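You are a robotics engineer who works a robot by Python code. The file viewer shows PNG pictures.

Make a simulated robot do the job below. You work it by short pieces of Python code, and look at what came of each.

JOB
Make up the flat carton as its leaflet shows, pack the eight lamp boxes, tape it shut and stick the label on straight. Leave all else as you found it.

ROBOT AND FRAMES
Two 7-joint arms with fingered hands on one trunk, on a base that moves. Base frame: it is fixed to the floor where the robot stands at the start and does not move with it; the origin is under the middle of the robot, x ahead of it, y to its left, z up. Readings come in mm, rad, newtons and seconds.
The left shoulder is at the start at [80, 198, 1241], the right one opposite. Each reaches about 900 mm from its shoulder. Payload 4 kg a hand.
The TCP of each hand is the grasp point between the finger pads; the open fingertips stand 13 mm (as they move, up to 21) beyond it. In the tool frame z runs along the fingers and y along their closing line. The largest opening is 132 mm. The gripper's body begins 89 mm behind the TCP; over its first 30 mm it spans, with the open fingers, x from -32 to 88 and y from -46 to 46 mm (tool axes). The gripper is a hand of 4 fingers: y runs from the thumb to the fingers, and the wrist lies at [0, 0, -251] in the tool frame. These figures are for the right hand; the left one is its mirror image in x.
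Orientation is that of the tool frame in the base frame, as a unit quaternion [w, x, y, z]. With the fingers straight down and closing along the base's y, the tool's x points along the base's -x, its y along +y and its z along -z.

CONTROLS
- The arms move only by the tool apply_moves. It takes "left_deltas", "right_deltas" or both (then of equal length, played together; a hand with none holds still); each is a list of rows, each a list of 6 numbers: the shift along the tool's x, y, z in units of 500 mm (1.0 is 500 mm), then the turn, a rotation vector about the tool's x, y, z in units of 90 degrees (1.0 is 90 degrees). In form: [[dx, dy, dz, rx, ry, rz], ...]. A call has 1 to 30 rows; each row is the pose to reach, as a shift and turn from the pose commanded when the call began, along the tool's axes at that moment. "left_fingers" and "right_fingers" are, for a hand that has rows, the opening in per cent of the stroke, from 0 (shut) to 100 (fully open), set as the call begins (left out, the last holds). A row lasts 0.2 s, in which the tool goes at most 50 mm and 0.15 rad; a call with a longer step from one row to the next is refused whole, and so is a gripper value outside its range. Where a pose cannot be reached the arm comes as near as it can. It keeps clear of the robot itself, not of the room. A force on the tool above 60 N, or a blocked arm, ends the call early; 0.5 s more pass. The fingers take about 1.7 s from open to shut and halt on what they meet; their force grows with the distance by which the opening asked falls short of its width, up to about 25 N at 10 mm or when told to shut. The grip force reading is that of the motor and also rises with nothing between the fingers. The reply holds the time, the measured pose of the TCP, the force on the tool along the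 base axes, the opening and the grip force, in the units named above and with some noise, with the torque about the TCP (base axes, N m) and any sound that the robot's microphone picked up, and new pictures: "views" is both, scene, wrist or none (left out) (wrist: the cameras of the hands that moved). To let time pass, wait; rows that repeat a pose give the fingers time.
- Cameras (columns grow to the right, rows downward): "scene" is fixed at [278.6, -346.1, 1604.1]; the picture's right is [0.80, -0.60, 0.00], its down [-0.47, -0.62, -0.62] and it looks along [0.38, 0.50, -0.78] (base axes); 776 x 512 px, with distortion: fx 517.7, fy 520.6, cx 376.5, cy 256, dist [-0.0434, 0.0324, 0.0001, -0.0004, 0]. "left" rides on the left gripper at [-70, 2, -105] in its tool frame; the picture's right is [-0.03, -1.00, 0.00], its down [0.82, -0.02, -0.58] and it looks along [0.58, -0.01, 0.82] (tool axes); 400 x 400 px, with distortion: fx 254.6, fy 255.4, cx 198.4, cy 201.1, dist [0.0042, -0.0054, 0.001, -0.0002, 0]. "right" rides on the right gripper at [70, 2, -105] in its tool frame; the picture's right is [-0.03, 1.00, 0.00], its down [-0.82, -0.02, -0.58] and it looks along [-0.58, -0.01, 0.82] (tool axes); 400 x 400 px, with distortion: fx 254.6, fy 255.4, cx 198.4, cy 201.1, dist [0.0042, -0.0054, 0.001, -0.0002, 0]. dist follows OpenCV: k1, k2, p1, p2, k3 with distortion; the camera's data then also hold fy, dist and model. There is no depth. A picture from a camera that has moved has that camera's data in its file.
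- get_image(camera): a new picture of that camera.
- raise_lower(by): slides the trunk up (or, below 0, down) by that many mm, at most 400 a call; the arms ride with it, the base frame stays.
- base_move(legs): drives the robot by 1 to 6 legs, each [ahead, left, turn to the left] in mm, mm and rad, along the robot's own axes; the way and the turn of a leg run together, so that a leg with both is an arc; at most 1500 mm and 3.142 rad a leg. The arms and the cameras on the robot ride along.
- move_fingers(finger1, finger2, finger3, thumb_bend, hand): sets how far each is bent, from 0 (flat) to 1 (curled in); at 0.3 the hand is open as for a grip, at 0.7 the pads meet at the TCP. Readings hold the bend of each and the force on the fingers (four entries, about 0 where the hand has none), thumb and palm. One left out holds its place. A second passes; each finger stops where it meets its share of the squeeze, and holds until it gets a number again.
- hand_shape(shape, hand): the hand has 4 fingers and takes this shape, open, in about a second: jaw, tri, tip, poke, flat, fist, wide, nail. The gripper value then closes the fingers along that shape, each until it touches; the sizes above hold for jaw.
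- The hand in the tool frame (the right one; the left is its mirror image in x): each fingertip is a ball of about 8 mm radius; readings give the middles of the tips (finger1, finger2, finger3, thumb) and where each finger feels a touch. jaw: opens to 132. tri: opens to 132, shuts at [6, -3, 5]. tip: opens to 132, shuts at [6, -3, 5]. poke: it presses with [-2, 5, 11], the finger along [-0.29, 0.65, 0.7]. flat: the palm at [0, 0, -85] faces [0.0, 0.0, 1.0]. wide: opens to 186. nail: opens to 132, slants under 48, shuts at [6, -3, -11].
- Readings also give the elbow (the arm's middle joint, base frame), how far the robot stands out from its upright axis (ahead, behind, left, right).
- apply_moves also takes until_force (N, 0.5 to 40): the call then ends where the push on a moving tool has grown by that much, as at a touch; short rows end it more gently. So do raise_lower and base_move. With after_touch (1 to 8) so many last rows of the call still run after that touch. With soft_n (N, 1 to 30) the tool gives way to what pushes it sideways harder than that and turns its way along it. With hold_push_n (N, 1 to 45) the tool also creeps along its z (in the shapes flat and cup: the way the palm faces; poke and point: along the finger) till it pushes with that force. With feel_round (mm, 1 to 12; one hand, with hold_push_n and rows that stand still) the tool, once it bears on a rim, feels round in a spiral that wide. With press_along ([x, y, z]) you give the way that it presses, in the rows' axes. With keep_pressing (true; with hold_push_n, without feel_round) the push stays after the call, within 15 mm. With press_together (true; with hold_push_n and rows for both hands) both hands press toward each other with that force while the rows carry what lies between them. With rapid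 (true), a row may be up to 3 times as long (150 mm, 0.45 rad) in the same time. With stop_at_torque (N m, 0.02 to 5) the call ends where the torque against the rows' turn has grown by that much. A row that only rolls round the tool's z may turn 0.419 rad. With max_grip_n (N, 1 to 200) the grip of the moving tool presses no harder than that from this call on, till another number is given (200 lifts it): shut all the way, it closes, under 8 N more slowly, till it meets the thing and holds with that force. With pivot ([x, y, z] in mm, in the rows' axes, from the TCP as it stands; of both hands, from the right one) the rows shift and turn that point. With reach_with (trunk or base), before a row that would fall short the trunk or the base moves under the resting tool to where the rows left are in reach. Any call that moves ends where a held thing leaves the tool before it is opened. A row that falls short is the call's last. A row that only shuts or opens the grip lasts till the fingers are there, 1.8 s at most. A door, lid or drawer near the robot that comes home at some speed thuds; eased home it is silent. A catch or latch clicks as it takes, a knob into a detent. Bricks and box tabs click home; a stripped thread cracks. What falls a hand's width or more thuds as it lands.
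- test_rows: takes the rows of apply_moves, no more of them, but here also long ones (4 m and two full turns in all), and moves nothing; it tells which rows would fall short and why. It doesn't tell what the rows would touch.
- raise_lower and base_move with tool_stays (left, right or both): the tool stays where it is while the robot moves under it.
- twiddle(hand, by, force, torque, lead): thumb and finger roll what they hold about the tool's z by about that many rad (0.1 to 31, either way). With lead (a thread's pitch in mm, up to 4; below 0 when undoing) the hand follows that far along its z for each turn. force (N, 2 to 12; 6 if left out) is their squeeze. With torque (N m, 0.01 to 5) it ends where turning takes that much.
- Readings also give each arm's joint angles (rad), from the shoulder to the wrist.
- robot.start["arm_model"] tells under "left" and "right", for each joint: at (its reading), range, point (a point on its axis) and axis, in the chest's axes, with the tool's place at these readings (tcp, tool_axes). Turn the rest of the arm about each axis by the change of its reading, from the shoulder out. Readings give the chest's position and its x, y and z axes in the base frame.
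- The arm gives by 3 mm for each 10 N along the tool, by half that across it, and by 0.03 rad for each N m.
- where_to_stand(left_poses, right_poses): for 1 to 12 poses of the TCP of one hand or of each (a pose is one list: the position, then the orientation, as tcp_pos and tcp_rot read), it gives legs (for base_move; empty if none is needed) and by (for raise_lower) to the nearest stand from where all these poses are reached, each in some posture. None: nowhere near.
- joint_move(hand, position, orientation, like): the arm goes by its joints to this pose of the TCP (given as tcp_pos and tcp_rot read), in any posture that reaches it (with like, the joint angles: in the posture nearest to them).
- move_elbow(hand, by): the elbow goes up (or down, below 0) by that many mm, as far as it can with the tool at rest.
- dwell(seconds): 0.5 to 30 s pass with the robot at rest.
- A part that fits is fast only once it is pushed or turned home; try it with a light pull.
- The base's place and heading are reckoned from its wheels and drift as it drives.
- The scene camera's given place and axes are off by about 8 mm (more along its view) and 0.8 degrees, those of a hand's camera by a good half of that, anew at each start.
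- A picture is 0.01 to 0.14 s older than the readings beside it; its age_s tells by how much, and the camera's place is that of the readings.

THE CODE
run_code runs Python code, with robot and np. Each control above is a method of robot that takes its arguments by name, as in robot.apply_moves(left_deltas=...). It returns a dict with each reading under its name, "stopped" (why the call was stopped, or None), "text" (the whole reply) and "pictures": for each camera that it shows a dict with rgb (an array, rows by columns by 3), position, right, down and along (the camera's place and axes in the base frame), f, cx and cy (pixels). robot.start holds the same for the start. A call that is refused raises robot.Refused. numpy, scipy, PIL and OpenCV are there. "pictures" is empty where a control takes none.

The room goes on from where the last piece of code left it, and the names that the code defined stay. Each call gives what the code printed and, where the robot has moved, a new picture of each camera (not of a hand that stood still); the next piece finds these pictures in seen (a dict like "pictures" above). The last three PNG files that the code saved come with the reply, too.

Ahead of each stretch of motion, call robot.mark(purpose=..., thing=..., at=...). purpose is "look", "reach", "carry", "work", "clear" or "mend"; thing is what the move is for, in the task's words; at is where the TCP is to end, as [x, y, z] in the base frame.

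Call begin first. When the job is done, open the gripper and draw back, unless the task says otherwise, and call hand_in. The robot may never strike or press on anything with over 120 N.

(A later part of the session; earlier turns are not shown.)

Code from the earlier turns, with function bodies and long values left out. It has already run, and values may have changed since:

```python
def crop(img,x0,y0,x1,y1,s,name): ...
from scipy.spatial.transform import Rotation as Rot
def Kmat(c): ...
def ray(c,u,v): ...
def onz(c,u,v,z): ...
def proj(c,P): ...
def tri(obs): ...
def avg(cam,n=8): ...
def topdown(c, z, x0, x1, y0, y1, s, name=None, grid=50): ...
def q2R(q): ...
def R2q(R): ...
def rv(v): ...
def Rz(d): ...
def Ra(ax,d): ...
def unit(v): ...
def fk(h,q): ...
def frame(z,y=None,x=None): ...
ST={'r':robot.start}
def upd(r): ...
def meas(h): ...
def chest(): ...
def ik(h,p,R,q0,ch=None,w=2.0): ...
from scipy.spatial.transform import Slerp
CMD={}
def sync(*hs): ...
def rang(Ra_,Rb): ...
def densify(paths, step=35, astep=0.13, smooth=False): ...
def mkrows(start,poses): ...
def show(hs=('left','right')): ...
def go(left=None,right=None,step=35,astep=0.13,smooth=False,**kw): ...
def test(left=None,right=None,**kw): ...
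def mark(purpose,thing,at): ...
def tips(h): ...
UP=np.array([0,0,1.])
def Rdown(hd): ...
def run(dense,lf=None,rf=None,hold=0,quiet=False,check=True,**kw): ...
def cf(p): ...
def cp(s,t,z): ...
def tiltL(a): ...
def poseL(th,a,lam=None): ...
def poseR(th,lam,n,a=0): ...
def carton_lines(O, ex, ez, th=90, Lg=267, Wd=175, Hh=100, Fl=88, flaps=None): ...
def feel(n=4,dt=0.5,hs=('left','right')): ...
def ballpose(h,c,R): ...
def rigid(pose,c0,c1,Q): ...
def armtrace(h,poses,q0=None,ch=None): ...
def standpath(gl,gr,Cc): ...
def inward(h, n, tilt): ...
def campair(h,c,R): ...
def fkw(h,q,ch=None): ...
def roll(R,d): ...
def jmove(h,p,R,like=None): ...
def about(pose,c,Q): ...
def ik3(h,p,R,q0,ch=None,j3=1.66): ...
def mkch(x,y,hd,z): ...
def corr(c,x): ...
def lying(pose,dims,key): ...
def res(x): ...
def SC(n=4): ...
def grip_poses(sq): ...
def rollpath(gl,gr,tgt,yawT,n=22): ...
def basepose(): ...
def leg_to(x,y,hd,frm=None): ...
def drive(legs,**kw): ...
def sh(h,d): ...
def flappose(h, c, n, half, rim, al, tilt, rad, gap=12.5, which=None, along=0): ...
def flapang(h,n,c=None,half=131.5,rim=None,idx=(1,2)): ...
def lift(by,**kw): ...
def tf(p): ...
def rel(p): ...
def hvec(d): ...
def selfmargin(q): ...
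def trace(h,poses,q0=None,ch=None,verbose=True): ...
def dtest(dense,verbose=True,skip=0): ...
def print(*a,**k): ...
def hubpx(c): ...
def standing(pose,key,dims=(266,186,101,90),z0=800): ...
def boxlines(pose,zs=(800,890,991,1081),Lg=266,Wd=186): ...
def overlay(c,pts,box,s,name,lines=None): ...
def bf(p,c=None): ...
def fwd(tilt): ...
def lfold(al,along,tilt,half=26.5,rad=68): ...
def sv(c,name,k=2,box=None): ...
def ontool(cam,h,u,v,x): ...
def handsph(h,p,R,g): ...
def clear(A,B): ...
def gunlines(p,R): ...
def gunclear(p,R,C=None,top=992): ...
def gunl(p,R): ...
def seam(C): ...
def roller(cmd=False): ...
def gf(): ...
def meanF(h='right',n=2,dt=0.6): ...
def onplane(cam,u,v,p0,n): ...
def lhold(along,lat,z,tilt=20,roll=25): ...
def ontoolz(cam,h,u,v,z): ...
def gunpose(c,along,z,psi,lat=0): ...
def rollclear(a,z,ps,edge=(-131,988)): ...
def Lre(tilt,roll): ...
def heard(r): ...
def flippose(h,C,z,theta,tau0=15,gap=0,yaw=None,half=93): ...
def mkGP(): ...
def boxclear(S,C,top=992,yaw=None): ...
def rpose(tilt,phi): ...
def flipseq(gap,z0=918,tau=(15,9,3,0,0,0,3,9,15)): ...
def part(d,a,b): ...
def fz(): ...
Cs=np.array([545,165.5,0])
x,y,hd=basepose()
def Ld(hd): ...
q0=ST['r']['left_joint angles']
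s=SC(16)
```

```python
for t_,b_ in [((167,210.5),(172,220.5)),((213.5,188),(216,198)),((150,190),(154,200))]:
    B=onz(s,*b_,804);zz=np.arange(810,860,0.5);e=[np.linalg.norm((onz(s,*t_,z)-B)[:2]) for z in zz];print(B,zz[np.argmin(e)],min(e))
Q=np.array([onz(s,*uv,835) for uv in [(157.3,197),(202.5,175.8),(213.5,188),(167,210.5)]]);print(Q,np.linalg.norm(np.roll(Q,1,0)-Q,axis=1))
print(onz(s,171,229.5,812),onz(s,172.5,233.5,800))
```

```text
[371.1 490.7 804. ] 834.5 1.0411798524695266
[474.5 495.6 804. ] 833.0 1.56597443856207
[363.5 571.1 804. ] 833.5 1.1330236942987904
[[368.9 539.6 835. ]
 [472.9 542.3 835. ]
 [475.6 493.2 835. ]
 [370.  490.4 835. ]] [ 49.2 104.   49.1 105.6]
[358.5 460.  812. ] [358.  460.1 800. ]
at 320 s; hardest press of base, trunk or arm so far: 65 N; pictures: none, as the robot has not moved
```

```python
import time
Cb=np.array([548,174.5,0.]);c=Cb.copy();YAW=6.3;h1=hvec(YAW);h2=hvec(YAW+90)
def pk(x,y,z,hd=95): return (np.array([x,y,z],float),Rdown(hd))
def plc(al,z,tilt): return (Cb+h1*al+UP*z,fwd(tilt))
KP=[pk(425,525,900),pk(425,525,829),pk(548,530,829),pk(538,770,829),pk(415,765,829),pk(480,600,960),pk(480,400,1028,55),plc(-55,1028,3),plc(-62,900,-8),plc(-62,826,-13),plc(90,1028,5),plc(97,826,13)]
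def evalbase(x,y,hd,z,verbose=False):
    ch=mkch(x,y,hd,z);q=np.array([0.2,-0.3,1.5,0.4,0.8,-2.2,0.4]);out=[]
    for p,R in KP:
        q,e,a=ik3('left',p,R,q,ch);out.append((e+200*a,selfmargin(q),q[0],q[2],q[5]))
    o=np.array(out)
    if verbose: print(np.round(o.T,2))
    return round(o[:,0].max(),1),round(o[:,1].min(),2),round(o[:,2].min(),2),round(o[:,3].min(),2),round(o[:,4].min(),2)
t=time.time()
for cand in [(84,112,18.7,1325),(60,220,10,1350),(60,220,20,1350),(40,260,10,1340),(70,240,20,1340),(70,200,15,1330),(50,280,0,1340),(80,280,10,1370)]:
    print(cand,evalbase(*cand))
print(time.time()-t)
```

```text
(84, 112, 18.7, 1325) (np.float64(210.3), np.float64(0.04), np.float64(-0.71), np.float64(-0.45), np.float64(-2.39))
(60, 220, 10, 1350) (np.float64(0.2), np.float64(-0.21), np.float64(-0.78), np.float64(0.64), np.float64(-2.83))
(60, 220, 20, 1350) (np.float64(1.0), np.float64(-0.03), np.float64(-0.92), np.float64(0.11), np.float64(-2.63))
(40, 260, 10, 1340) (np.float64(0.8), np.float64(-0.16), np.float64(-0.82), np.float64(0.19), np.float64(-2.78))
(70, 240, 20, 1340) (np.float64(0.7), np.float64(0.02), np.float64(-0.96), np.float64(0.23), np.float64(-2.75))
(70, 200, 15, 1330) (np.float64(12.0), np.float64(-0.14), np.float64(-0.83), np.float64(0.55), np.float64(-2.86))
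(50, 280, 0, 1340) (np.float64(13.5), np.float64(-0.39), np.float64(-0.72), np.float64(0.7), np.float64(-2.86))
(80, 280, 10, 1370) (np.float64(0.5), np.float64(-0.37), np.float64(-0.91), np.float64(0.37), np.float64(-2.68))
9.986053466796875
at 320 s; hardest press of base, trunk or arm so far: 65 N; pictures: none, as the robot has not moved
```

```python
for cand in [(50,235,20,1350),(45,250,22,1345),(55,245,24,1345),(40,240,18,1345),(55,235,22,1340)]:
    print(cand,evalbase(*cand,verbose=True))
```

```text
[[ 0.   0.   0.1  0.7  0.1  0.   0.   0.   0.1  0.3  0.3 10.8]
 [ 0.1  0.2  1.1  1.5  0.7  0.4  0.8  1.4  1.5  1.8  2.1  2.2]
 [-0.1 -0.1 -0.2  0.2  0.4 -0.  -0.5 -0.9 -0.9 -0.9 -0.8 -0.8]
 [ 1.7  1.6  1.1  0.2  1.2  1.7  1.7  1.5  1.   0.5  0.5 -0.2]
 [-2.  -1.7 -1.6 -1.5 -1.6 -2.1 -2.6 -2.2 -1.9 -1.7 -1.9 -1.2]]
(50, 235, 20, 1350) (np.float64(10.8), np.float64(0.12), np.float64(-0.93), np.float64(-0.18), np.float64(-2.57))
[[ 0.   0.   0.1  0.7  0.1  0.   0.   0.   0.1  0.7  0.8 25. ]
 [ 0.4  0.4  1.2  1.5  0.7  0.5  0.9  1.5  1.6  2.   2.4  2.2]
 [-0.2 -0.2 -0.2  0.2  0.3 -0.1 -0.5 -1.  -0.9 -0.9 -0.8 -0.9]
 [ 1.7  1.6  1.1  0.2  1.2  1.7  1.7  1.4  0.9  0.3  0.2 -0.2]
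 [-2.  -1.7 -1.6 -1.5 -1.6 -2.1 -2.5 -2.1 -1.9 -1.7 -1.8 -1.2]]
(45, 250, 22, 1345) (np.float64(25.0), np.float64(0.37), np.float64(-0.98), np.float64(-0.2), np.float64(-2.52))
[[ 0.   0.   0.1  0.8  0.1  0.   0.   0.   0.1  0.5  0.6 20.7]
 [ 0.4  0.4  1.2  1.5  0.7  0.5  0.9  1.4  1.6  1.9  2.3  2.2]
 [-0.2 -0.2 -0.3  0.1  0.3 -0.1 -0.6 -1.  -1.  -0.9 -0.9 -0.9]
 [ 1.7  1.6  1.1  0.2  1.2  1.7  1.7  1.4  0.9  0.4  0.3 -0.2]
 [-2.  -1.7 -1.6 -1.5 -1.6 -2.1 -2.5 -2.2 -1.9 -1.7 -1.8 -1.2]]
(55, 245, 24, 1345) (np.float64(20.7), np.float64(0.37), np.float64(-1.01), np.float64(-0.19), np.float64(-2.54))
[[ 0.   0.   0.1  0.6  0.1  0.   0.   0.   0.1  0.4  0.4 12.7]
 [ 0.1  0.1  1.   1.5  0.7  0.4  0.9  1.4  1.6  1.8  2.2  2.2]
 [-0.1 -0.1 -0.2  0.3  0.4  0.  -0.4 -0.9 -0.8 -0.8 -0.8 -0.8]
 [ 1.7  1.6  1.1  0.3  1.3  1.7  1.7  1.5  1.   0.5  0.5 -0.2]
 [-2.1 -1.7 -1.6 -1.5 -1.6 -2.1 -2.6 -2.2 -1.9 -1.7 -1.9 -1.2]]
(40, 240, 18, 1345) (np.float64(12.7), np.float64(0.07), np.float64(-0.9), np.float64(-0.18), np.float64(-2.59))
[[ 0.   0.   0.1  0.6  0.1  0.   0.   0.   0.1  0.3  0.3  8.6]
 [ 0.2  0.3  1.1  1.5  0.7  0.5  0.9  1.4  1.5  1.8  2.2  2.2]
 [-0.2 -0.2 -0.2  0.2  0.3 -0.  -0.5 -1.  -0.9 -0.9 -0.8 -0.8]
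 [ 1.7  1.6  1.1  0.3  1.3  1.7  1.7  1.5  1.   0.6  0.5 -0.2]
 [-2.1 -1.7 -1.6 -1.5 -1.7 -2.1 -2.6 -2.2 -2.  -1.8 -1.9 -1.2]]
(55, 235, 22, 1340) (np.float64(8.6), np.float64(0.24), np.float64(-0.97), np.float64(-0.17), np.float64(-2.62))
at 320 s; hardest press of base, trunk or arm so far: 65 N; pictures: none, as the robot has not moved
```

```python
KP[-1]=plc(95,826,13);KP.append(pk(415,605,829));KP.append(pk(415,605,900))
for cand in [(60,222,21,1335),(58,225,21.5,1330),(62,228,22,1330)]:
    print(cand,evalbase(*cand,verbose=True))
```

```text
[[ 0.   0.   0.1  0.6  0.1  0.   0.   0.   0.1  0.2  0.2  0.7  0.   0. ]
 [ 0.1  0.1  1.   1.5  0.7  0.4  0.8  1.3  1.4  1.6  2.   2.   0.1  0.1]
 [-0.1 -0.1 -0.2  0.2  0.4  0.  -0.5 -0.9 -0.9 -0.9 -0.8 -0.8  0.1  0.1]
 [ 1.7  1.6  1.2  0.3  1.3  1.7  1.7  1.6  1.2  0.8  0.7  0.2  1.7  1.7]
 [-2.1 -1.8 -1.7 -1.5 -1.7 -2.2 -2.7 -2.2 -2.  -1.8 -1.9 -1.3 -1.7 -2.1]]
(60, 222, 21, 1335) (np.float64(0.7), np.float64(0.05), np.float64(-0.94), np.float64(0.23), np.float64(-2.72))
[[ 0.   0.   0.1  0.6  0.1  0.   0.   0.   0.1  0.2  0.2  0.9  0.   0. ]
 [ 0.1  0.1  1.1  1.5  0.7  0.5  0.9  1.3  1.5  1.7  2.1  2.1  0.1  0.1]
 [-0.1 -0.1 -0.2  0.2  0.4 -0.  -0.5 -0.9 -0.9 -0.9 -0.8 -0.8  0.1  0.1]
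 [ 1.7  1.6  1.2  0.3  1.3  1.7  1.7  1.6  1.1  0.7  0.7  0.2  1.7  1.7]
 [-2.1 -1.8 -1.7 -1.5 -1.7 -2.2 -2.7 -2.2 -2.  -1.8 -1.9 -1.3 -1.8 -2.1]]
(58, 225, 21.5, 1330) (np.float64(0.9), np.float64(0.09), np.float64(-0.95), np.float64(0.16), np.float64(-2.73))
[[ 0.   0.   0.1  0.5  0.1  0.   0.   0.   0.1  0.2  0.2  0.8  0.   0. ]
 [ 0.1  0.2  1.1  1.4  0.7  0.4  0.9  1.3  1.5  1.7  2.1  2.1  0.1  0.1]
 [-0.2 -0.2 -0.2  0.2  0.4 -0.  -0.5 -1.  -0.9 -0.9 -0.8 -0.8  0.1  0.1]
 [ 1.7  1.6  1.2  0.4  1.3  1.7  1.7  1.6  1.1  0.7  0.7  0.2  1.7  1.7]
 [-2.1 -1.8 -1.7 -1.5 -1.7 -2.2 -2.8 -2.2 -2.  -1.8 -1.9 -1.3 -1.8 -2.1]]
(62, 228, 22, 1330) (np.float64(0.8), np.float64(0.07), np.float64(-0.96), np.float64(0.18), np.float64(-2.75))
at 320 s; hardest press of base, trunk or arm so far: 65 N; pictures: none, as the robot has not moved
```

```python
BT=(60,225,21.5)
def preimage(pose,tgt):
    x,y,hd=basepose();Q=Rz(np.degrees(hd)-tgt[2]);return (np.array([x,y,0])+Q@(pose[0]-np.array([tgt[0],tgt[1],0])),Q@pose[1])
Lh=preimage(pk(430,522,925,94),BT)
Rk=preimage((Cb+h1*30-h2*175+UP*965,rpose(42,10)),BT)
pl,Rl=CMD['left'];sl=Slerp([0,1],Rot.from_matrix([Rl,Lh[1]]))
pr,Rr=CMD['right'];sr=Slerp([0,1],Rot.from_matrix([Rr,Rk[1]]))
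PL=[(np.array([505,360,930.]),sl(0.45).as_matrix()),Lh];PR=[(0.5*(pr+Rk[0]),sr(0.5).as_matrix()),Rk]
d=densify({'left':PL,'right':PR},35,0.13,True)
print(Lh[0],Rk[0],[boxclear(handsph('left',*a,60),Cb) for a in d['left']])
trace('left',d['left'][::3]);trace('right',d['right'][::4]);print(dtest(d))
```

```text
[468.4 390.8 925. ] [ 609.8 -134.9  965. ] [18, 22, 26, 30, 34, 39, 44, 49, 55, 61, 68, 75, 71, 64, 57, 50]
left q [  19   13  108    3  199 -237  192] err 0 0.00 m 0.72 elbow [ 262.  419. 1131.] wrist [502. 557. 998.] wloc [ 539.  287. -323.]
left q [  16   22  110    3  188 -254  181] err 0 0.00 m 0.82 elbow [ 281.  421. 1154.] wrist [ 539.  556. 1055.] wloc [ 573.  275. -267.]
left q [  10   20  124    3  170 -260  161] err 0 0.00 m 0.79 elbow [ 282.  408. 1172.] wrist [ 556.  532. 1106.] wloc [ 581.  246. -216.]
left q [   2    5  147    3  139 -251  128] err 0 0.00 m 0.65 elbow [ 263.  385. 1184.] wrist [ 550.  490. 1146.] wloc [ 562.  208. -176.]
left q [  -6  -23  166   27  112 -242   99] err 0 0.00 m 0.36 elbow [ 223.  359. 1170.] wrist [ 520.  440. 1171.] wloc [ 518.  171. -151.]
left q [ -15  -57  166   74   84 -230   68] err 0 0.00 m 0.18 elbow [ 169.  337. 1135.] wrist [ 468.  391. 1176.] wloc [ 453.  141. -146.]
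right q [  75  -16  132    3  205 -252  199] err 0 0.00 m 0.29 elbow [ 351. -108. 1122.] wrist [ 597. -218.  975.] wloc [ 380. -478. -347.]
right q [  81  -14  143    3  197 -258  203] err 0 0.00 m 0.27 elbow [ 353. -118. 1143.] wrist [ 607. -251. 1032.] wloc [ 379. -511. -289.]
right q [  85  -10  150    3  188 -261  204] err 0 0.00 m 0.29 elbow [ 356. -127. 1161.] wrist [ 613. -275. 1082.] wloc [ 378. -536. -240.]
right q [  88   -5  153    3  179 -263  202] err 0 0.00 m 0.32 elbow [ 360. -135. 1176.] wrist [ 618. -294. 1124.] wloc [ 376. -556. -198.]
True
at 320 s; hardest press of base, trunk or arm so far: 65 N; pictures: scene
```

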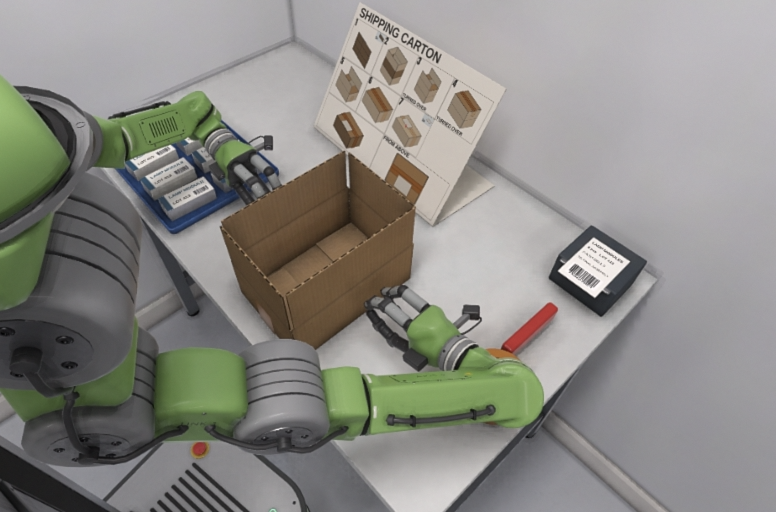

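```python
mark('reach','first lamp box',[425,522,829])
r_=run(d,lf=86,max_grip_n=8,quiet=True)
r_=drive([leg_to(*BT)]);show()
l=avg('left',8);s=SC(4)
print(ST['r']['left_fingertips'])
overlay(l,tips('left'),(0,0,400,400),2.5,'l.png');print()
```

```text
base 62 227 21.3 [58.0, 225.3, 0.371] None [538.0, 275.0, 275.0, 624.0]
left p [432.3 523.2 923.7] err [0. 0. 0.] z [  -0.    0. -100.] x [ -7. 100.   0.] F [-0.2, 0.9, -0.7] M [0.01, -0.01, 0.0] open 112.7 ff [0.1, 0.0, 0.0, 0.0, 0.1, 0.0] q [-0.15, -0.39, 1.21, 1.17, 1.1, -2.64, 0.94]
right p [598.1   3.4 968.4] err [0. 0. 0.] z [ -7.  66. -74.] x [96. 24. 12.] F [-0.1, -0.2, 0.7] M [-0.01, 0.04, -0.01] open 1.0 ff [0.1, 0.0, 0.1, 0.1, 0.0, 0.0] q [0.9, -0.04, 1.41, 0.29, 1.93, -2.84, 2.23]
t 325.1 stopped None
[[-18.9, 65.7, 5.1], [18.3, 64.5, 4.3], [17.9, -64.8, 6.0], [-19.6, -64.5, 4.8]]
at 325 s; hardest press of base, trunk or arm so far: 65 N; pictures: scene, right, left, l.png
```

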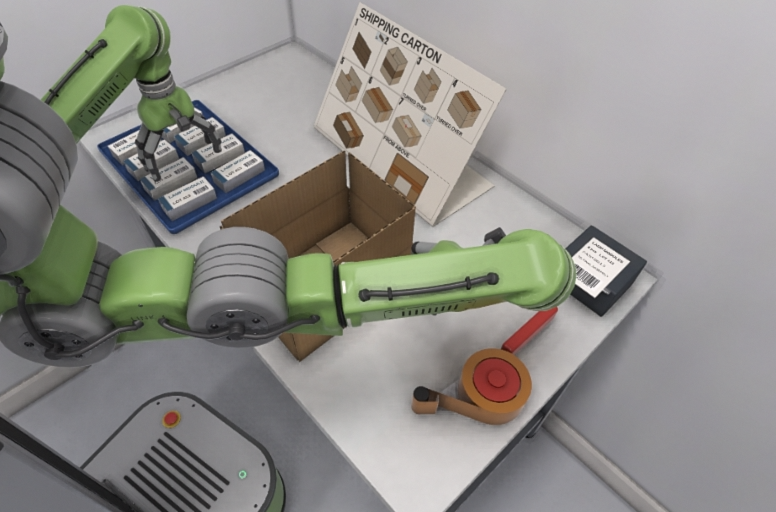

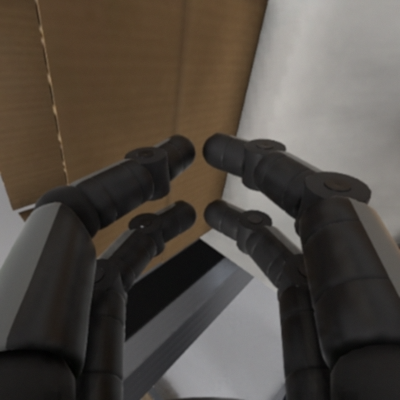

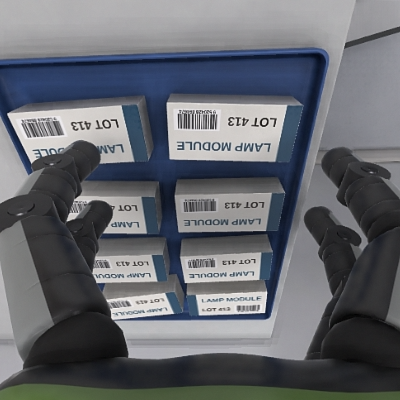

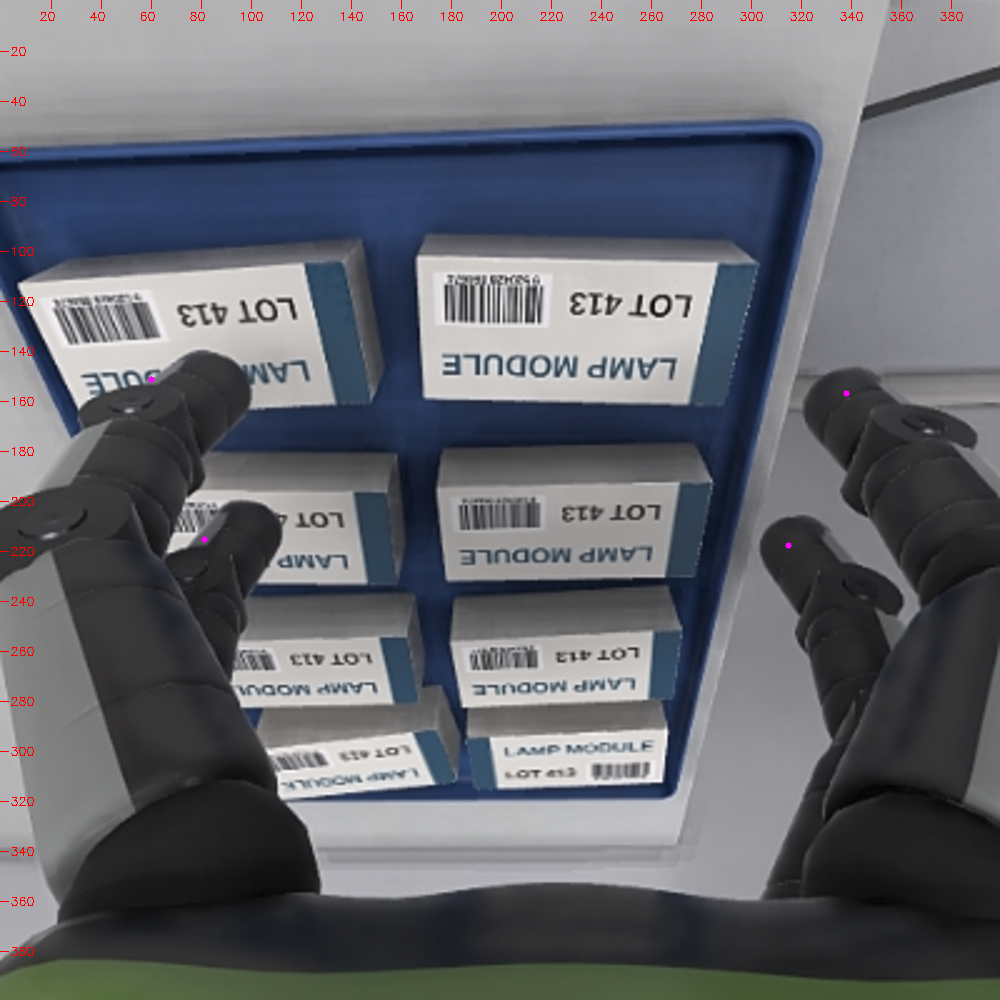

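```python
l=avg('left',12);l1=l
overlay(l,None,(150,80,360,250),5,'a.png');overlay(l,None,(0,80,180,250),5.5,'b.png');overlay(l,None,(80,225,300,335),5,'c.png');print()
```

```text
at 325 s; hardest press of base, trunk or arm so far: 65 N; pictures: a.png, b.png, c.png
```

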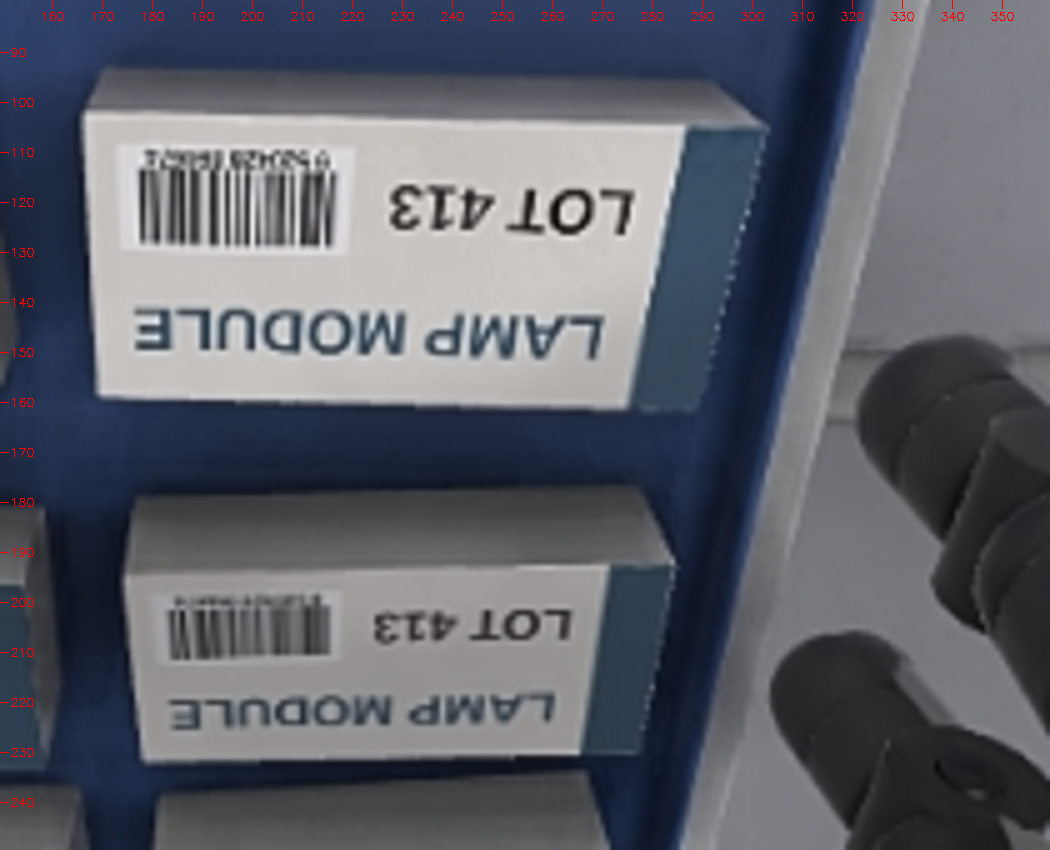

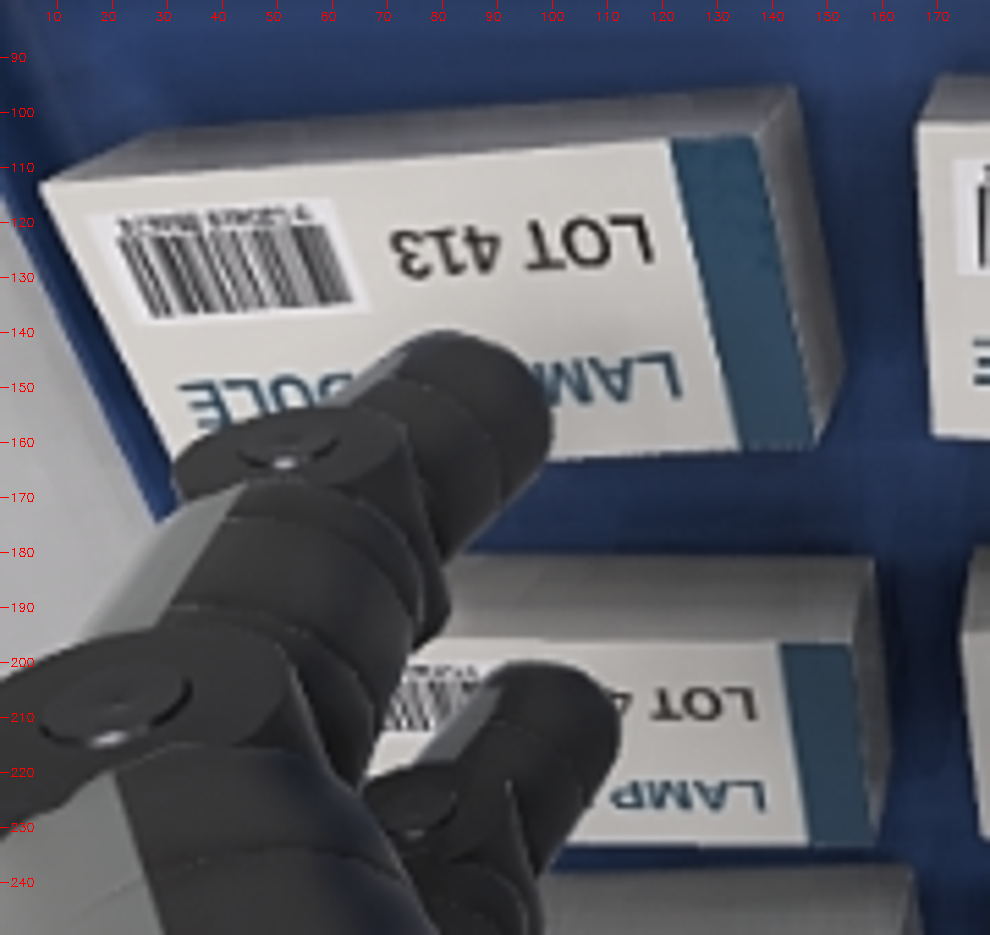

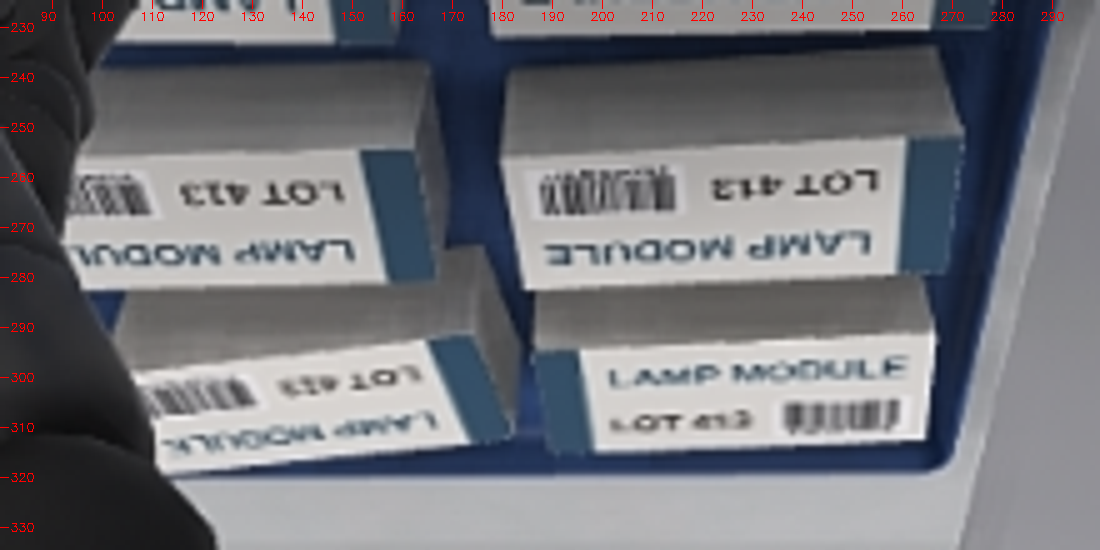

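```python
from scipy.optimize import least_squares
pL,RL=meas('left')
def camadj(cam,x,h='left',pose=None):
    p,R=pose or meas(h);c_=dict(cam);Q=R@Rot.from_rotvec(x[3:6]).as_matrix()@R.T
    c_['position']=np.array(cam['position'])+R@x[:3]
    for k in('right','down','along'): c_[k]=Q@np.array(cam[k])
    return c_
# corner keys: (a,b,top) a=+1 far end, b=+1 left side
OB={0:[((1,-1,1),(165.8,102)),((-1,-1,1),(303,105.5)),((-1,1,1),(289,161.3)),((1,1,1),(169,158.8)),((1,-1,0),(170,93.3)),((-1,-1,0),(292,96.3))],
1:[((1,-1,1),(174.3,194.8)),((-1,-1,1),(284.8,192.5)),((-1,1,1),(277.3,230.5)),((1,1,1),(178,231.8)),((1,-1,0),(176.5,178.5)),((-1,-1,0),(277.5,176.6))],
2:[((1,-1,1),(179.5,255.8)),((-1,-1,1),(272.3,251.3)),((-1,1,1),(268.6,279.3)),((1,1,1),(184.5,282.5)),((1,-1,0),(181.5,238.3)),((-1,-1,0),(266,233.7))],
3:[((1,-1,1),(186.5,294.6)),((-1,-1,1),(266.7,290.3)),((-1,1,1),(264.3,312.5)),((1,1,1),(189.5,315.3))],
4:[((1,-1,1),(7,113)),((-1,-1,1),(137,104.5)),((-1,1,1),(147.8,161)),((1,-1,0),(27,103.7)),((-1,-1,0),(144,95.4)),((-1,1,0),(153,145))],
5:[((-1,-1,1),(153.6,196.8)),((-1,1,1),(158,233.6)),((-1,-1,0),(158.3,181))],
6:[((-1,-1,1),(162.3,254.7)),((-1,1,1),(166.8,281)),((-1,-1,0),(165.3,236.8))],
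7:[((-1,-1,1),(174.3,291.3)),((-1,1,1),(181.3,312.3)),((-1,-1,0),(176.3,273.3))]}
EDG={5:[(-1,(90,195.7)),(1,(105,233))],6:[(-1,(97,255.7)),(1,(100,282.3))],7:[(-1,(110,302)),(1,(115,319.3))]}
TIP=[((-18,64.9,5),(82,157.5)),((18,64.9,5),(98,214)),((18,-64.9,5),(318,220.3)),((-18,-64.9,5),(339,164.5)),((-18,27.5,5),(157.5,157.5)),((18,27.5,5),(161,214)),((18,-27.5,5),(255,217)),((-18,-27.5,5),(266,160))]
def bcorner(b,k,dims,zt): return np.array([b[0],b[1],zt-(1-k[2])*dims[2]])+hvec(b[2])*k[0]*dims[0]/2+hvec(b[2]+90)*k[1]*dims[1]/2
def res(v):
    cam=camadj(l1,v[:6],pose=(pL,RL));dims=v[6:9];zt=v[9];B=v[10:].reshape(8,3);o=[]
    for i,ob in OB.items():
        for k,uv in ob: o+=list((proj(cam,bcorner(B[i],k,dims,zt))[0]-uv)/0.6)
    for i,ed in EDG.items():
        for sd,uv in ed: o.append(((onz(cam,*uv,zt)-np.array([B[i][0],B[i][1],zt]))@hvec(B[i][2]+90)-sd*dims[1]/2)/1.0)
    for t,uv in TIP: o+=list((proj(cam,pL+RL@np.array(t))[0]-uv)/1.5)
    o+=list(v[:3]/8)+list(v[3:6]/0.02)+[(dims[0]-105)/1.5,(dims[1]-49.5)/1.5,(dims[2]-30)/2,(zt-834)/3]
    return np.array(o)
v0=np.r_[np.zeros(6),105,50,30,834,np.array([[425,525+80*i,3] for i in range(4)]+[[548,530+80*i,3] for i in range(4)]).ravel()]
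sol=least_squares(res,v0);v=sol.x;np.set_printoptions(precision=1,suppress=True)
print(v[:3],np.degrees(v[3:6]),v[6:10]);BX=v[10:].reshape(8,3);print(BX);print(np.round(sol.fun,1)[-26:],np.sqrt(np.mean(sol.fun**2)))
LCX=v[:6].copy();BD=v[6:9].copy();BZT=v[9]
for i in range(4): print('gap',[round((bcorner(BX[i+4],(-1,b,1),BD,BZT)-bcorner(BX[i],(1,b,1),BD,BZT))@hvec(BX[i][2]),1) for b in(-1,1)])
```

```text
[-4.9  4.4 -7. ] [-0.5 -0.1 -0. ] [105.   47.4  29.9 832.9]
[[412.2 521.7   4.1]
 [401.9 603.5   7. ]
 [391.9 685.2   9.9]
 [380.  756.7  10.3]
 [536.9 537.2   9.1]
 [527.  618.9   4.8]
 [516.7 700.8   7.4]
 [495.  777.7  17.5]]
[ 0.5 -0.7 -0.5 -0.6  0.3 -0.8  0.2 -0.6 -0.4  0.7  0.1  0.5 -0.1  0.2 -0.2  1.  -0.6  0.6 -0.9 -0.5 -0.1 -0.   0.  -1.4 -0.  -0.4] 0.7581048498362627
gap [np.float64(22.7), np.float64(18.5)]
gap [np.float64(20.1), np.float64(21.9)]
gap [np.float64(19.6), np.float64(21.6)]
gap [np.float64(15.3), np.float64(9.3)]
at 325 s; hardest press of base, trunk or arm so far: 65 N; pictures: none, as the robot has not moved
```

```python
def LC(n=4): return camadj(avg('left',n),LCX)
def boxl(b,zt=None):
    zt=BZT if zt is None else zt
    return np.array([bcorner(b,k,BD,zt) for k in[(1,-1,1),(-1,-1,1),(-1,1,1),(1,1,1),(1,-1,1)]])
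def pickpose(b,z,off=0,tilt=0,yaw=None):
    yw=b[2] if yaw is None else yaw
    R=Rdown(yw+90);R=Ra(R[:,1],tilt)@R   # tilt>0: fingers point away from the camera side
    return (np.array([b[0],b[1],z])+hvec(yw)*off,R)
print(pickpose(BX[0],828,0,5)[1][:,2], (Rdown(6.3).T@fwd(14))[:,2], (Rdown(94).T@pickpose(BX[0],828,0,5,4)[1])[:,2])
def fixto(h,pose):
    # pose corrected by the arm's present steady error
    return (pose[0]-(meas(h)[0]-CMD[h][0]),pose[1])
G0=pickpose(BX[0],828,-2.6,5,5.5)
mark('reach','lamp box 1',G0[0])
r_=go(left=[(G0[0]+UP*27,G0[1])],step=30,hold=1)
l=LC();T=tips('left');Tz=T.copy();Tz[:,2]=BZT
overlay(l,Tz,(0,0,400,400),2.5,'l.png',[boxl(b) for b in BX]);print([round((t-np.r_[BX[0][:2],0])@hvec(BX[0][2]),1) for t in T],T[:,2])
```

```text
[-0.   0.1 -1. ] [0.2 0.  1. ] [ 0.1 -0.   1. ]
left p [410.3 518.9 855.5] err [ 0.6 -2.5  0.5] z [  -0.    8. -100.] x [-9. 99.  8.] F [-0.9, 0.5, -1.1] M [-0.03, 0.0, 0.02] open 112.7 ff [0.1, 0.0, 0.0, 0.1, 0.0, 0.0] q [-0.2, -0.43, 1.0, 1.3, 0.79, -2.35, 0.78]
t 326.2 stopped None
[np.float64(63.9), np.float64(62.0), np.float64(-67.3), np.float64(-66.2)] [849.1 853.  850.8 848.8]
at 326 s; hardest press of base, trunk or arm so far: 65 N; pictures: scene, left, l.png
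```

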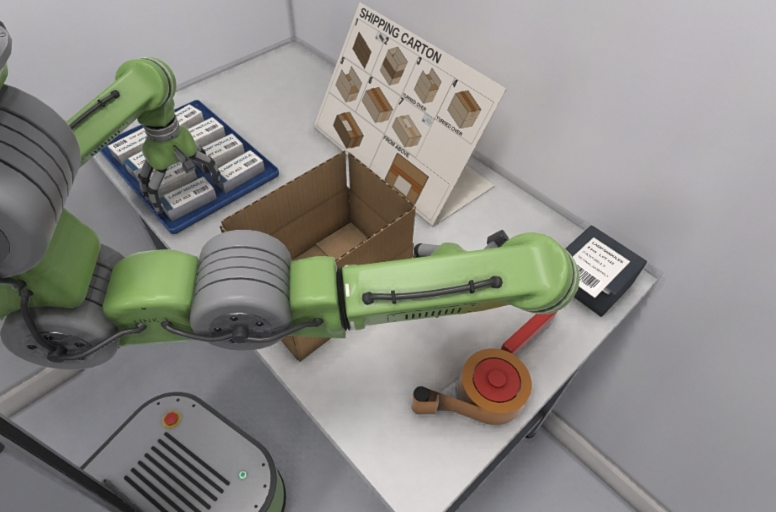

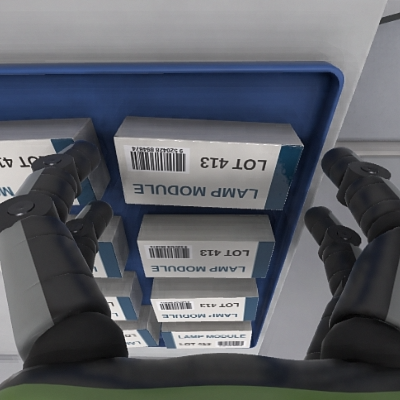

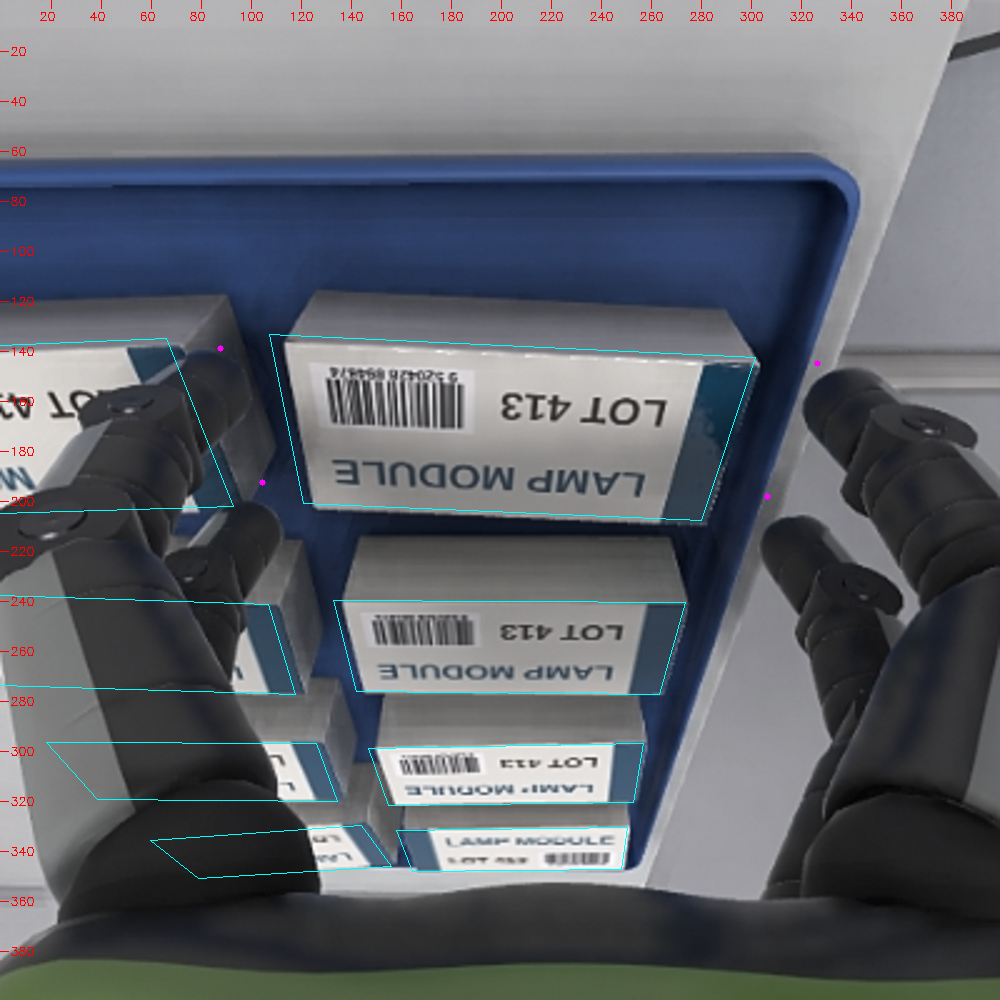

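```python
l2=avg('left',12);pL2,RL2=meas('left')
OB2={0:[((1,-1,1),(113.5,136.5)),((-1,-1,1),(303,143)),((-1,1,1),(282,209)),((1,1,1),(125,203.5)),((1,-1,0),(125.5,115.5)),((-1,-1,0),(290,123))],
1:[((1,-1,1),(136,240)),((-1,-1,1),(274,240)),((-1,1,1),(265,277)),((1,1,1),(144,276.5))],2:[((1,-1,1),(149,299)),((-1,-1,1),(258,297)),((-1,1,1),(254,320.5)),((1,1,1),(157,321))],4:[((-1,-1,1),(73,138)),((-1,-1,0),(89.5,117.5))]}
def res2(v):
    o=list(res(v[:34]));cam=camadj(l2,v[:6]+v[34:40],pose=(pL2,RL2));B=v[10:34].reshape(8,3)
    for i,ob in OB2.items():
        for k,uv in ob: o+=list((proj(cam,bcorner(B[i],k,v[6:9],v[9]))[0]-uv)/0.8)
    o+=list(v[34:37]/0.7)+list(v[37:40]/0.004)
    return np.array(o)
sol=least_squares(res2,np.r_[v[:34],np.zeros(6)]);v=sol.x
print(v[:3],np.degrees(v[3:6]),v[6:10],v[34:37],np.degrees(v[37:40]));BX=v[10:34].reshape(8,3).copy();print(BX,np.sqrt(np.mean(sol.fun**2)))
LCX=v[:6].copy();BD=v[6:9].copy();BZT=v[9]
for i in range(4): print('gap',[round((bcorner(BX[i+4],(-1,b,1),BD,BZT)-bcorner(BX[i],(1,b,1),BD,BZT))@hvec(BX[i][2]),1) for b in(-1,1)])
l=camadj(l2,LCX);Tz[:,2]=BZT;overlay(l,Tz,(50,100,350,250),3.3,'l.png',[boxl(b) for b in BX]);print()
```

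```text
[-5.1  4.6 -7.1] [-0.4 -0.   0.1] [106.3  48.   29.9 830.5] [-1.5  1.  -0.9] [-0.1 -0.2  0.1]
[[411.4 522.7   4.1]
 [401.5 605.4   6.8]
 [391.5 688.4   9.6]
 [379.3 761.3  10. ]
 [537.6 538.1   8.8]
 [527.9 620.8   4.6]
 [517.7 703.8   7.2]
 [496.  781.8  17.3]] 0.8036695149305287
gap [np.float64(22.9), np.float64(18.9)]
gap [np.float64(20.2), np.float64(22.1)]
gap [np.float64(19.8), np.float64(21.9)]
gap [np.float64(15.7), np.float64(9.5)]
at 326 s; hardest press of base, trunk or arm so far: 65 N; pictures: l.png
```

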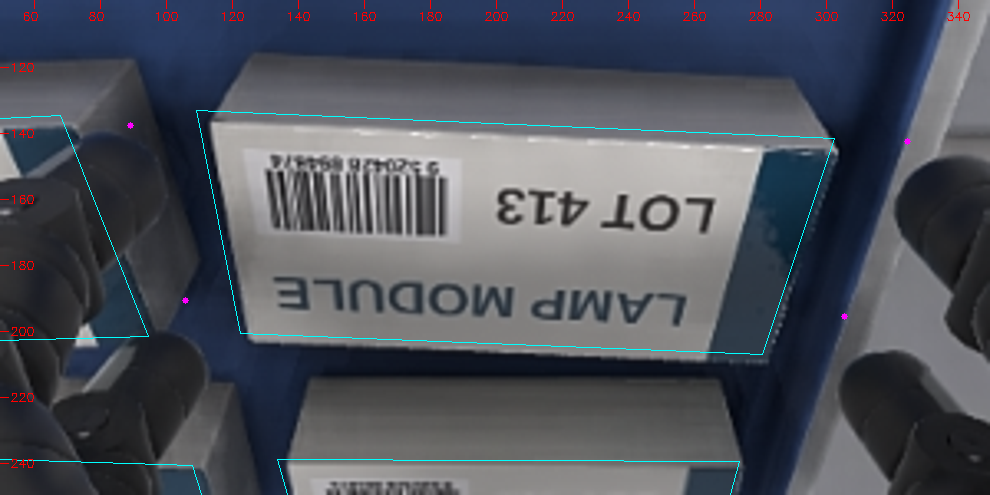

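```python
def camtool():
    # calibrated left camera in the tool frame
    rt=unit([-0.03,-1,0]);al=unit([0.58,-0.01,0.82]);A=[]
    Q=Rot.from_rotvec(LCX[3:6]).as_matrix()
    return Q
_s=[]
for i in range(12):
    r__=robot.get_image(camera='left');pc=r__['pictures']['left'];p=np.array(r__.get('left_tcp_pos',meas('left')[0]))
    _s.append(np.r_[pc['position'],pc['right'],pc['down'],pc['along']])
print(np.std(_s,0).round(4).tolist(),[k for k in r__ if k.startswith('left')][:3])
pc=dict(l2);p,R=meas('left');print(R.T@(np.array(pc['position'])-p),[np.round(R.T@np.array(pc[k]),4).tolist() for k in('right','down','along')])
```

```text
[0.0, 0.0, 0.0, 0.0, 0.0, 0.0, 0.0, 0.0, 0.0, 0.0, 0.0, 0.0] []
[ -69.5    1.  -104.1] [[-0.0252, -0.9997, 0.0], [0.8155, -0.0206, -0.5783], [0.5781, -0.0145, 0.8158]]
at 326 s; hardest press of base, trunk or arm so far: 65 N; pictures: none, as the robot has not moved
```

```python
AX=np.array([[-0.0252,-0.9997,0.0],[0.8155,-0.0206,-0.5783],[0.5781,-0.0145,0.8158]])
def mount(cam,pose):
    p,R=pose;c_=dict(cam);c_['position']=p+R@np.array([-70,2,-105.])
    for k,a in zip(('right','down','along'),AX): c_[k]=R@a
    return c_
l1=mount(l1,(pL,RL));l2=mount(l2,(pL2,RL2))
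def res2(v):
    o=list(res(v[:34]));cam=camadj(l2,v[:6]+v[34:40],pose=(pL2,RL2));B=v[10:34].reshape(8,3)
    for i,ob in OB2.items():
        for k,uv in ob: o+=list((proj(cam,bcorner(B[i],k,v[6:9],v[9]))[0]-uv)/0.8)
    o+=list(v[34:37]/1.3)+list(v[37:40]/0.005)
    return np.array(o)
sol=least_squares(res2,v);v=sol.x
print(v[:3],np.degrees(v[3:6]),v[6:10],v[34:37],np.degrees(v[37:40]));BX=v[10:34].reshape(8,3).copy();print(BX,np.sqrt(np.mean(sol.fun**2)))
LCX=v[:6].copy();BD=v[6:9].copy();BZT=v[9]
def LC(n=4): return camadj(mount(avg('left',n),meas('left')),LCX)
def intool(cam,uv,z):
    p,R=meas('left');return R.T@(onz(cam,*uv,z)-p)
l=camadj(l2,LCX)
for uv in [(113.5,136.5),(125,203.5),(303,143),(282,209),(73,138),(97,203)]: print(uv,intool(l,uv,BZT))
```

```text
[-5.   4.6 -7.4] [-0.6 -0.2  0.1] [105.3  47.6  29.7 832.4] [-1.1  0.6 -0.8] [ 0.2 -0.1  0. ]
[[411.9 521.8   4.2]
 [402.  603.7   6.9]
 [391.9 685.8   9.8]
 [379.8 757.7  10.2]
 [536.9 537.4   9. ]
 [527.1 619.2   4.7]
 [516.9 701.3   7.3]
 [495.2 778.4  17.4]] 0.7476688797262124
(113.5, 136.5) [-22.5  53.4  21.5]
(125, 203.5) [25.5 54.9 25.6]
(303, 143) [-21.9 -50.7  21.2]
(282, 209) [ 26.4 -50.5  25.3]
(73, 138) [-21.   76.   21.7]
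(97, 203) [25.7 73.6 25.7]
at 326 s; hardest press of base, trunk or arm so far: 65 N; pictures: none, as the robot has not moved
```

```python
p,R=CMD['left']
Pd=(p+hvec(95)*3.2-hvec(5)*0.7,R)
r_=go(left=[(Pd[0]-UP*10,R)],step=10,quiet=True)
r_=go(left=[(Pd[0]-UP*27.5,R)],step=6,until_force=6)
print(tips('left'))
```

```text
>> stopped in row 3 (left hand): the force on the tool changed by as much as was asked; the commanded pose now lies on the row's line, as far along as the tool got
STOP: stopped in row 3 (left hand): the force on the tool changed by as much as was asked; the commanded pose now lies on the row's line, as far along as the tool got
left p [409.6 524.3 830.6] err [0. 0. 0.] z [  -1.    8. -100.] x [-9. 99.  8.] F [0.8, 0.1, 1.9] M [-0.07, 0.15, 0.04] open 112.7 ff [0.0, 0.0, 0.0, 0.0, 2.2, 0.1] q [-0.19, -0.41, 0.93, 1.29, 0.73, -2.26, 0.7]
t 329.2 stopped stopped in row 3 (left hand): the force on the tool changed by as much as was asked; the commanded pose now lies on the row's line, as far along as the tool got
[[476.7 512.  824. ]
 [471.6 548.9 826.3]
 [343.4 536.6 826.1]
 [347.1 499.3 824.3]]
at 329 s; hardest press of base, trunk or arm so far: 65 N; pictures: scene, left
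```

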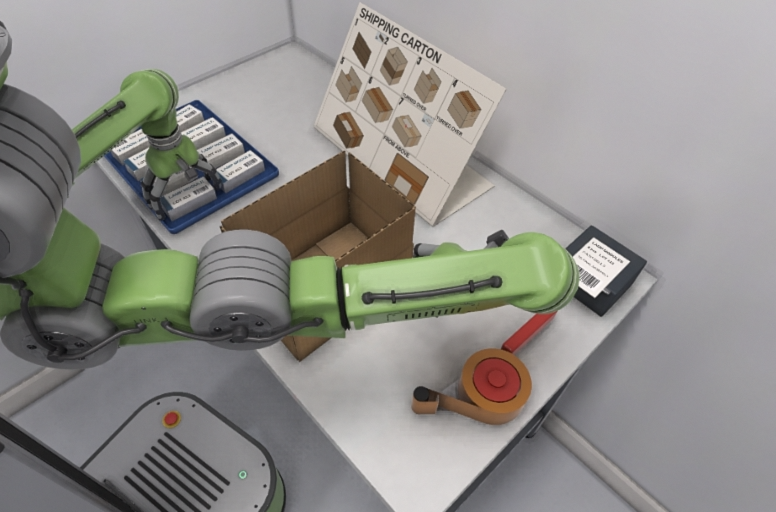

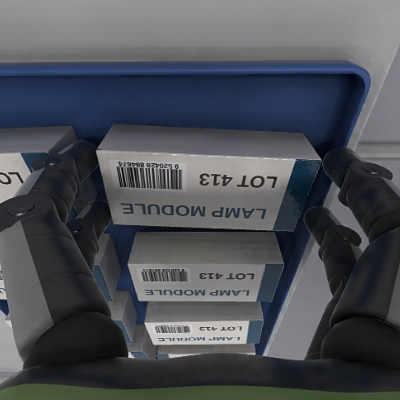

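```python
r_=go(left=[sh('left',UP*0.3)],lf=0,max_grip_n=8,hold=1);print(ST['r']['left_fingertips'],ST['r']['left_touch'])
mark('carry','lamp box 1',plc(98,834,16)[0])
r_=go(left=[sh('left',UP*15),sh('left',UP*60)],step=30,smooth=True,hold=1)
l=LC();overlay(l,None,(0,60,400,300),2.5,'l.png');print()
```

```text
left p [407.4 524.9 831.8] err [-2.2  0.6  0.9] z [  -1.    8. -100.] x [-9. 99.  8.] F [-3.2, -0.6, 2.2] M [-0.09, 0.18, -0.04] open 100.5 ff [6.1, 5.6, 8.7, 0.0, 9.0, 0.0] q [-0.19, -0.41, 0.93, 1.29, 0.73, -2.27, 0.7]
t 330.6 stopped None
[[-19.3, 53.3, 4.9], [17.7, 55.5, 6.1], [17.4, -60.2, 5.1], [-19.8, -61.4, 4.9]] [[-18.0, 48.8, 4.9], [18.8, 50.4, 5.6], [18.0, -53.3, 4.8], [-17.0, -62.6, 7.8]]
left p [408.5 523.7 891.1] err [-1.1 -0.6  0.2] z [  -0.    8. -100.] x [-9. 99.  8.] F [-0.6, 0.5, -1.1] M [0.0, -0.03, 0.02] open 99.7 ff [7.3, 6.6, 7.9, 0.1, 5.9, 0.0] q [-0.19, -0.48, 1.14, 1.28, 0.88, -2.47, 0.84]
t 331.4 stopped None
at 331 s; hardest press of base, trunk or arm so far: 65 N; pictures: scene, left, l.png
```

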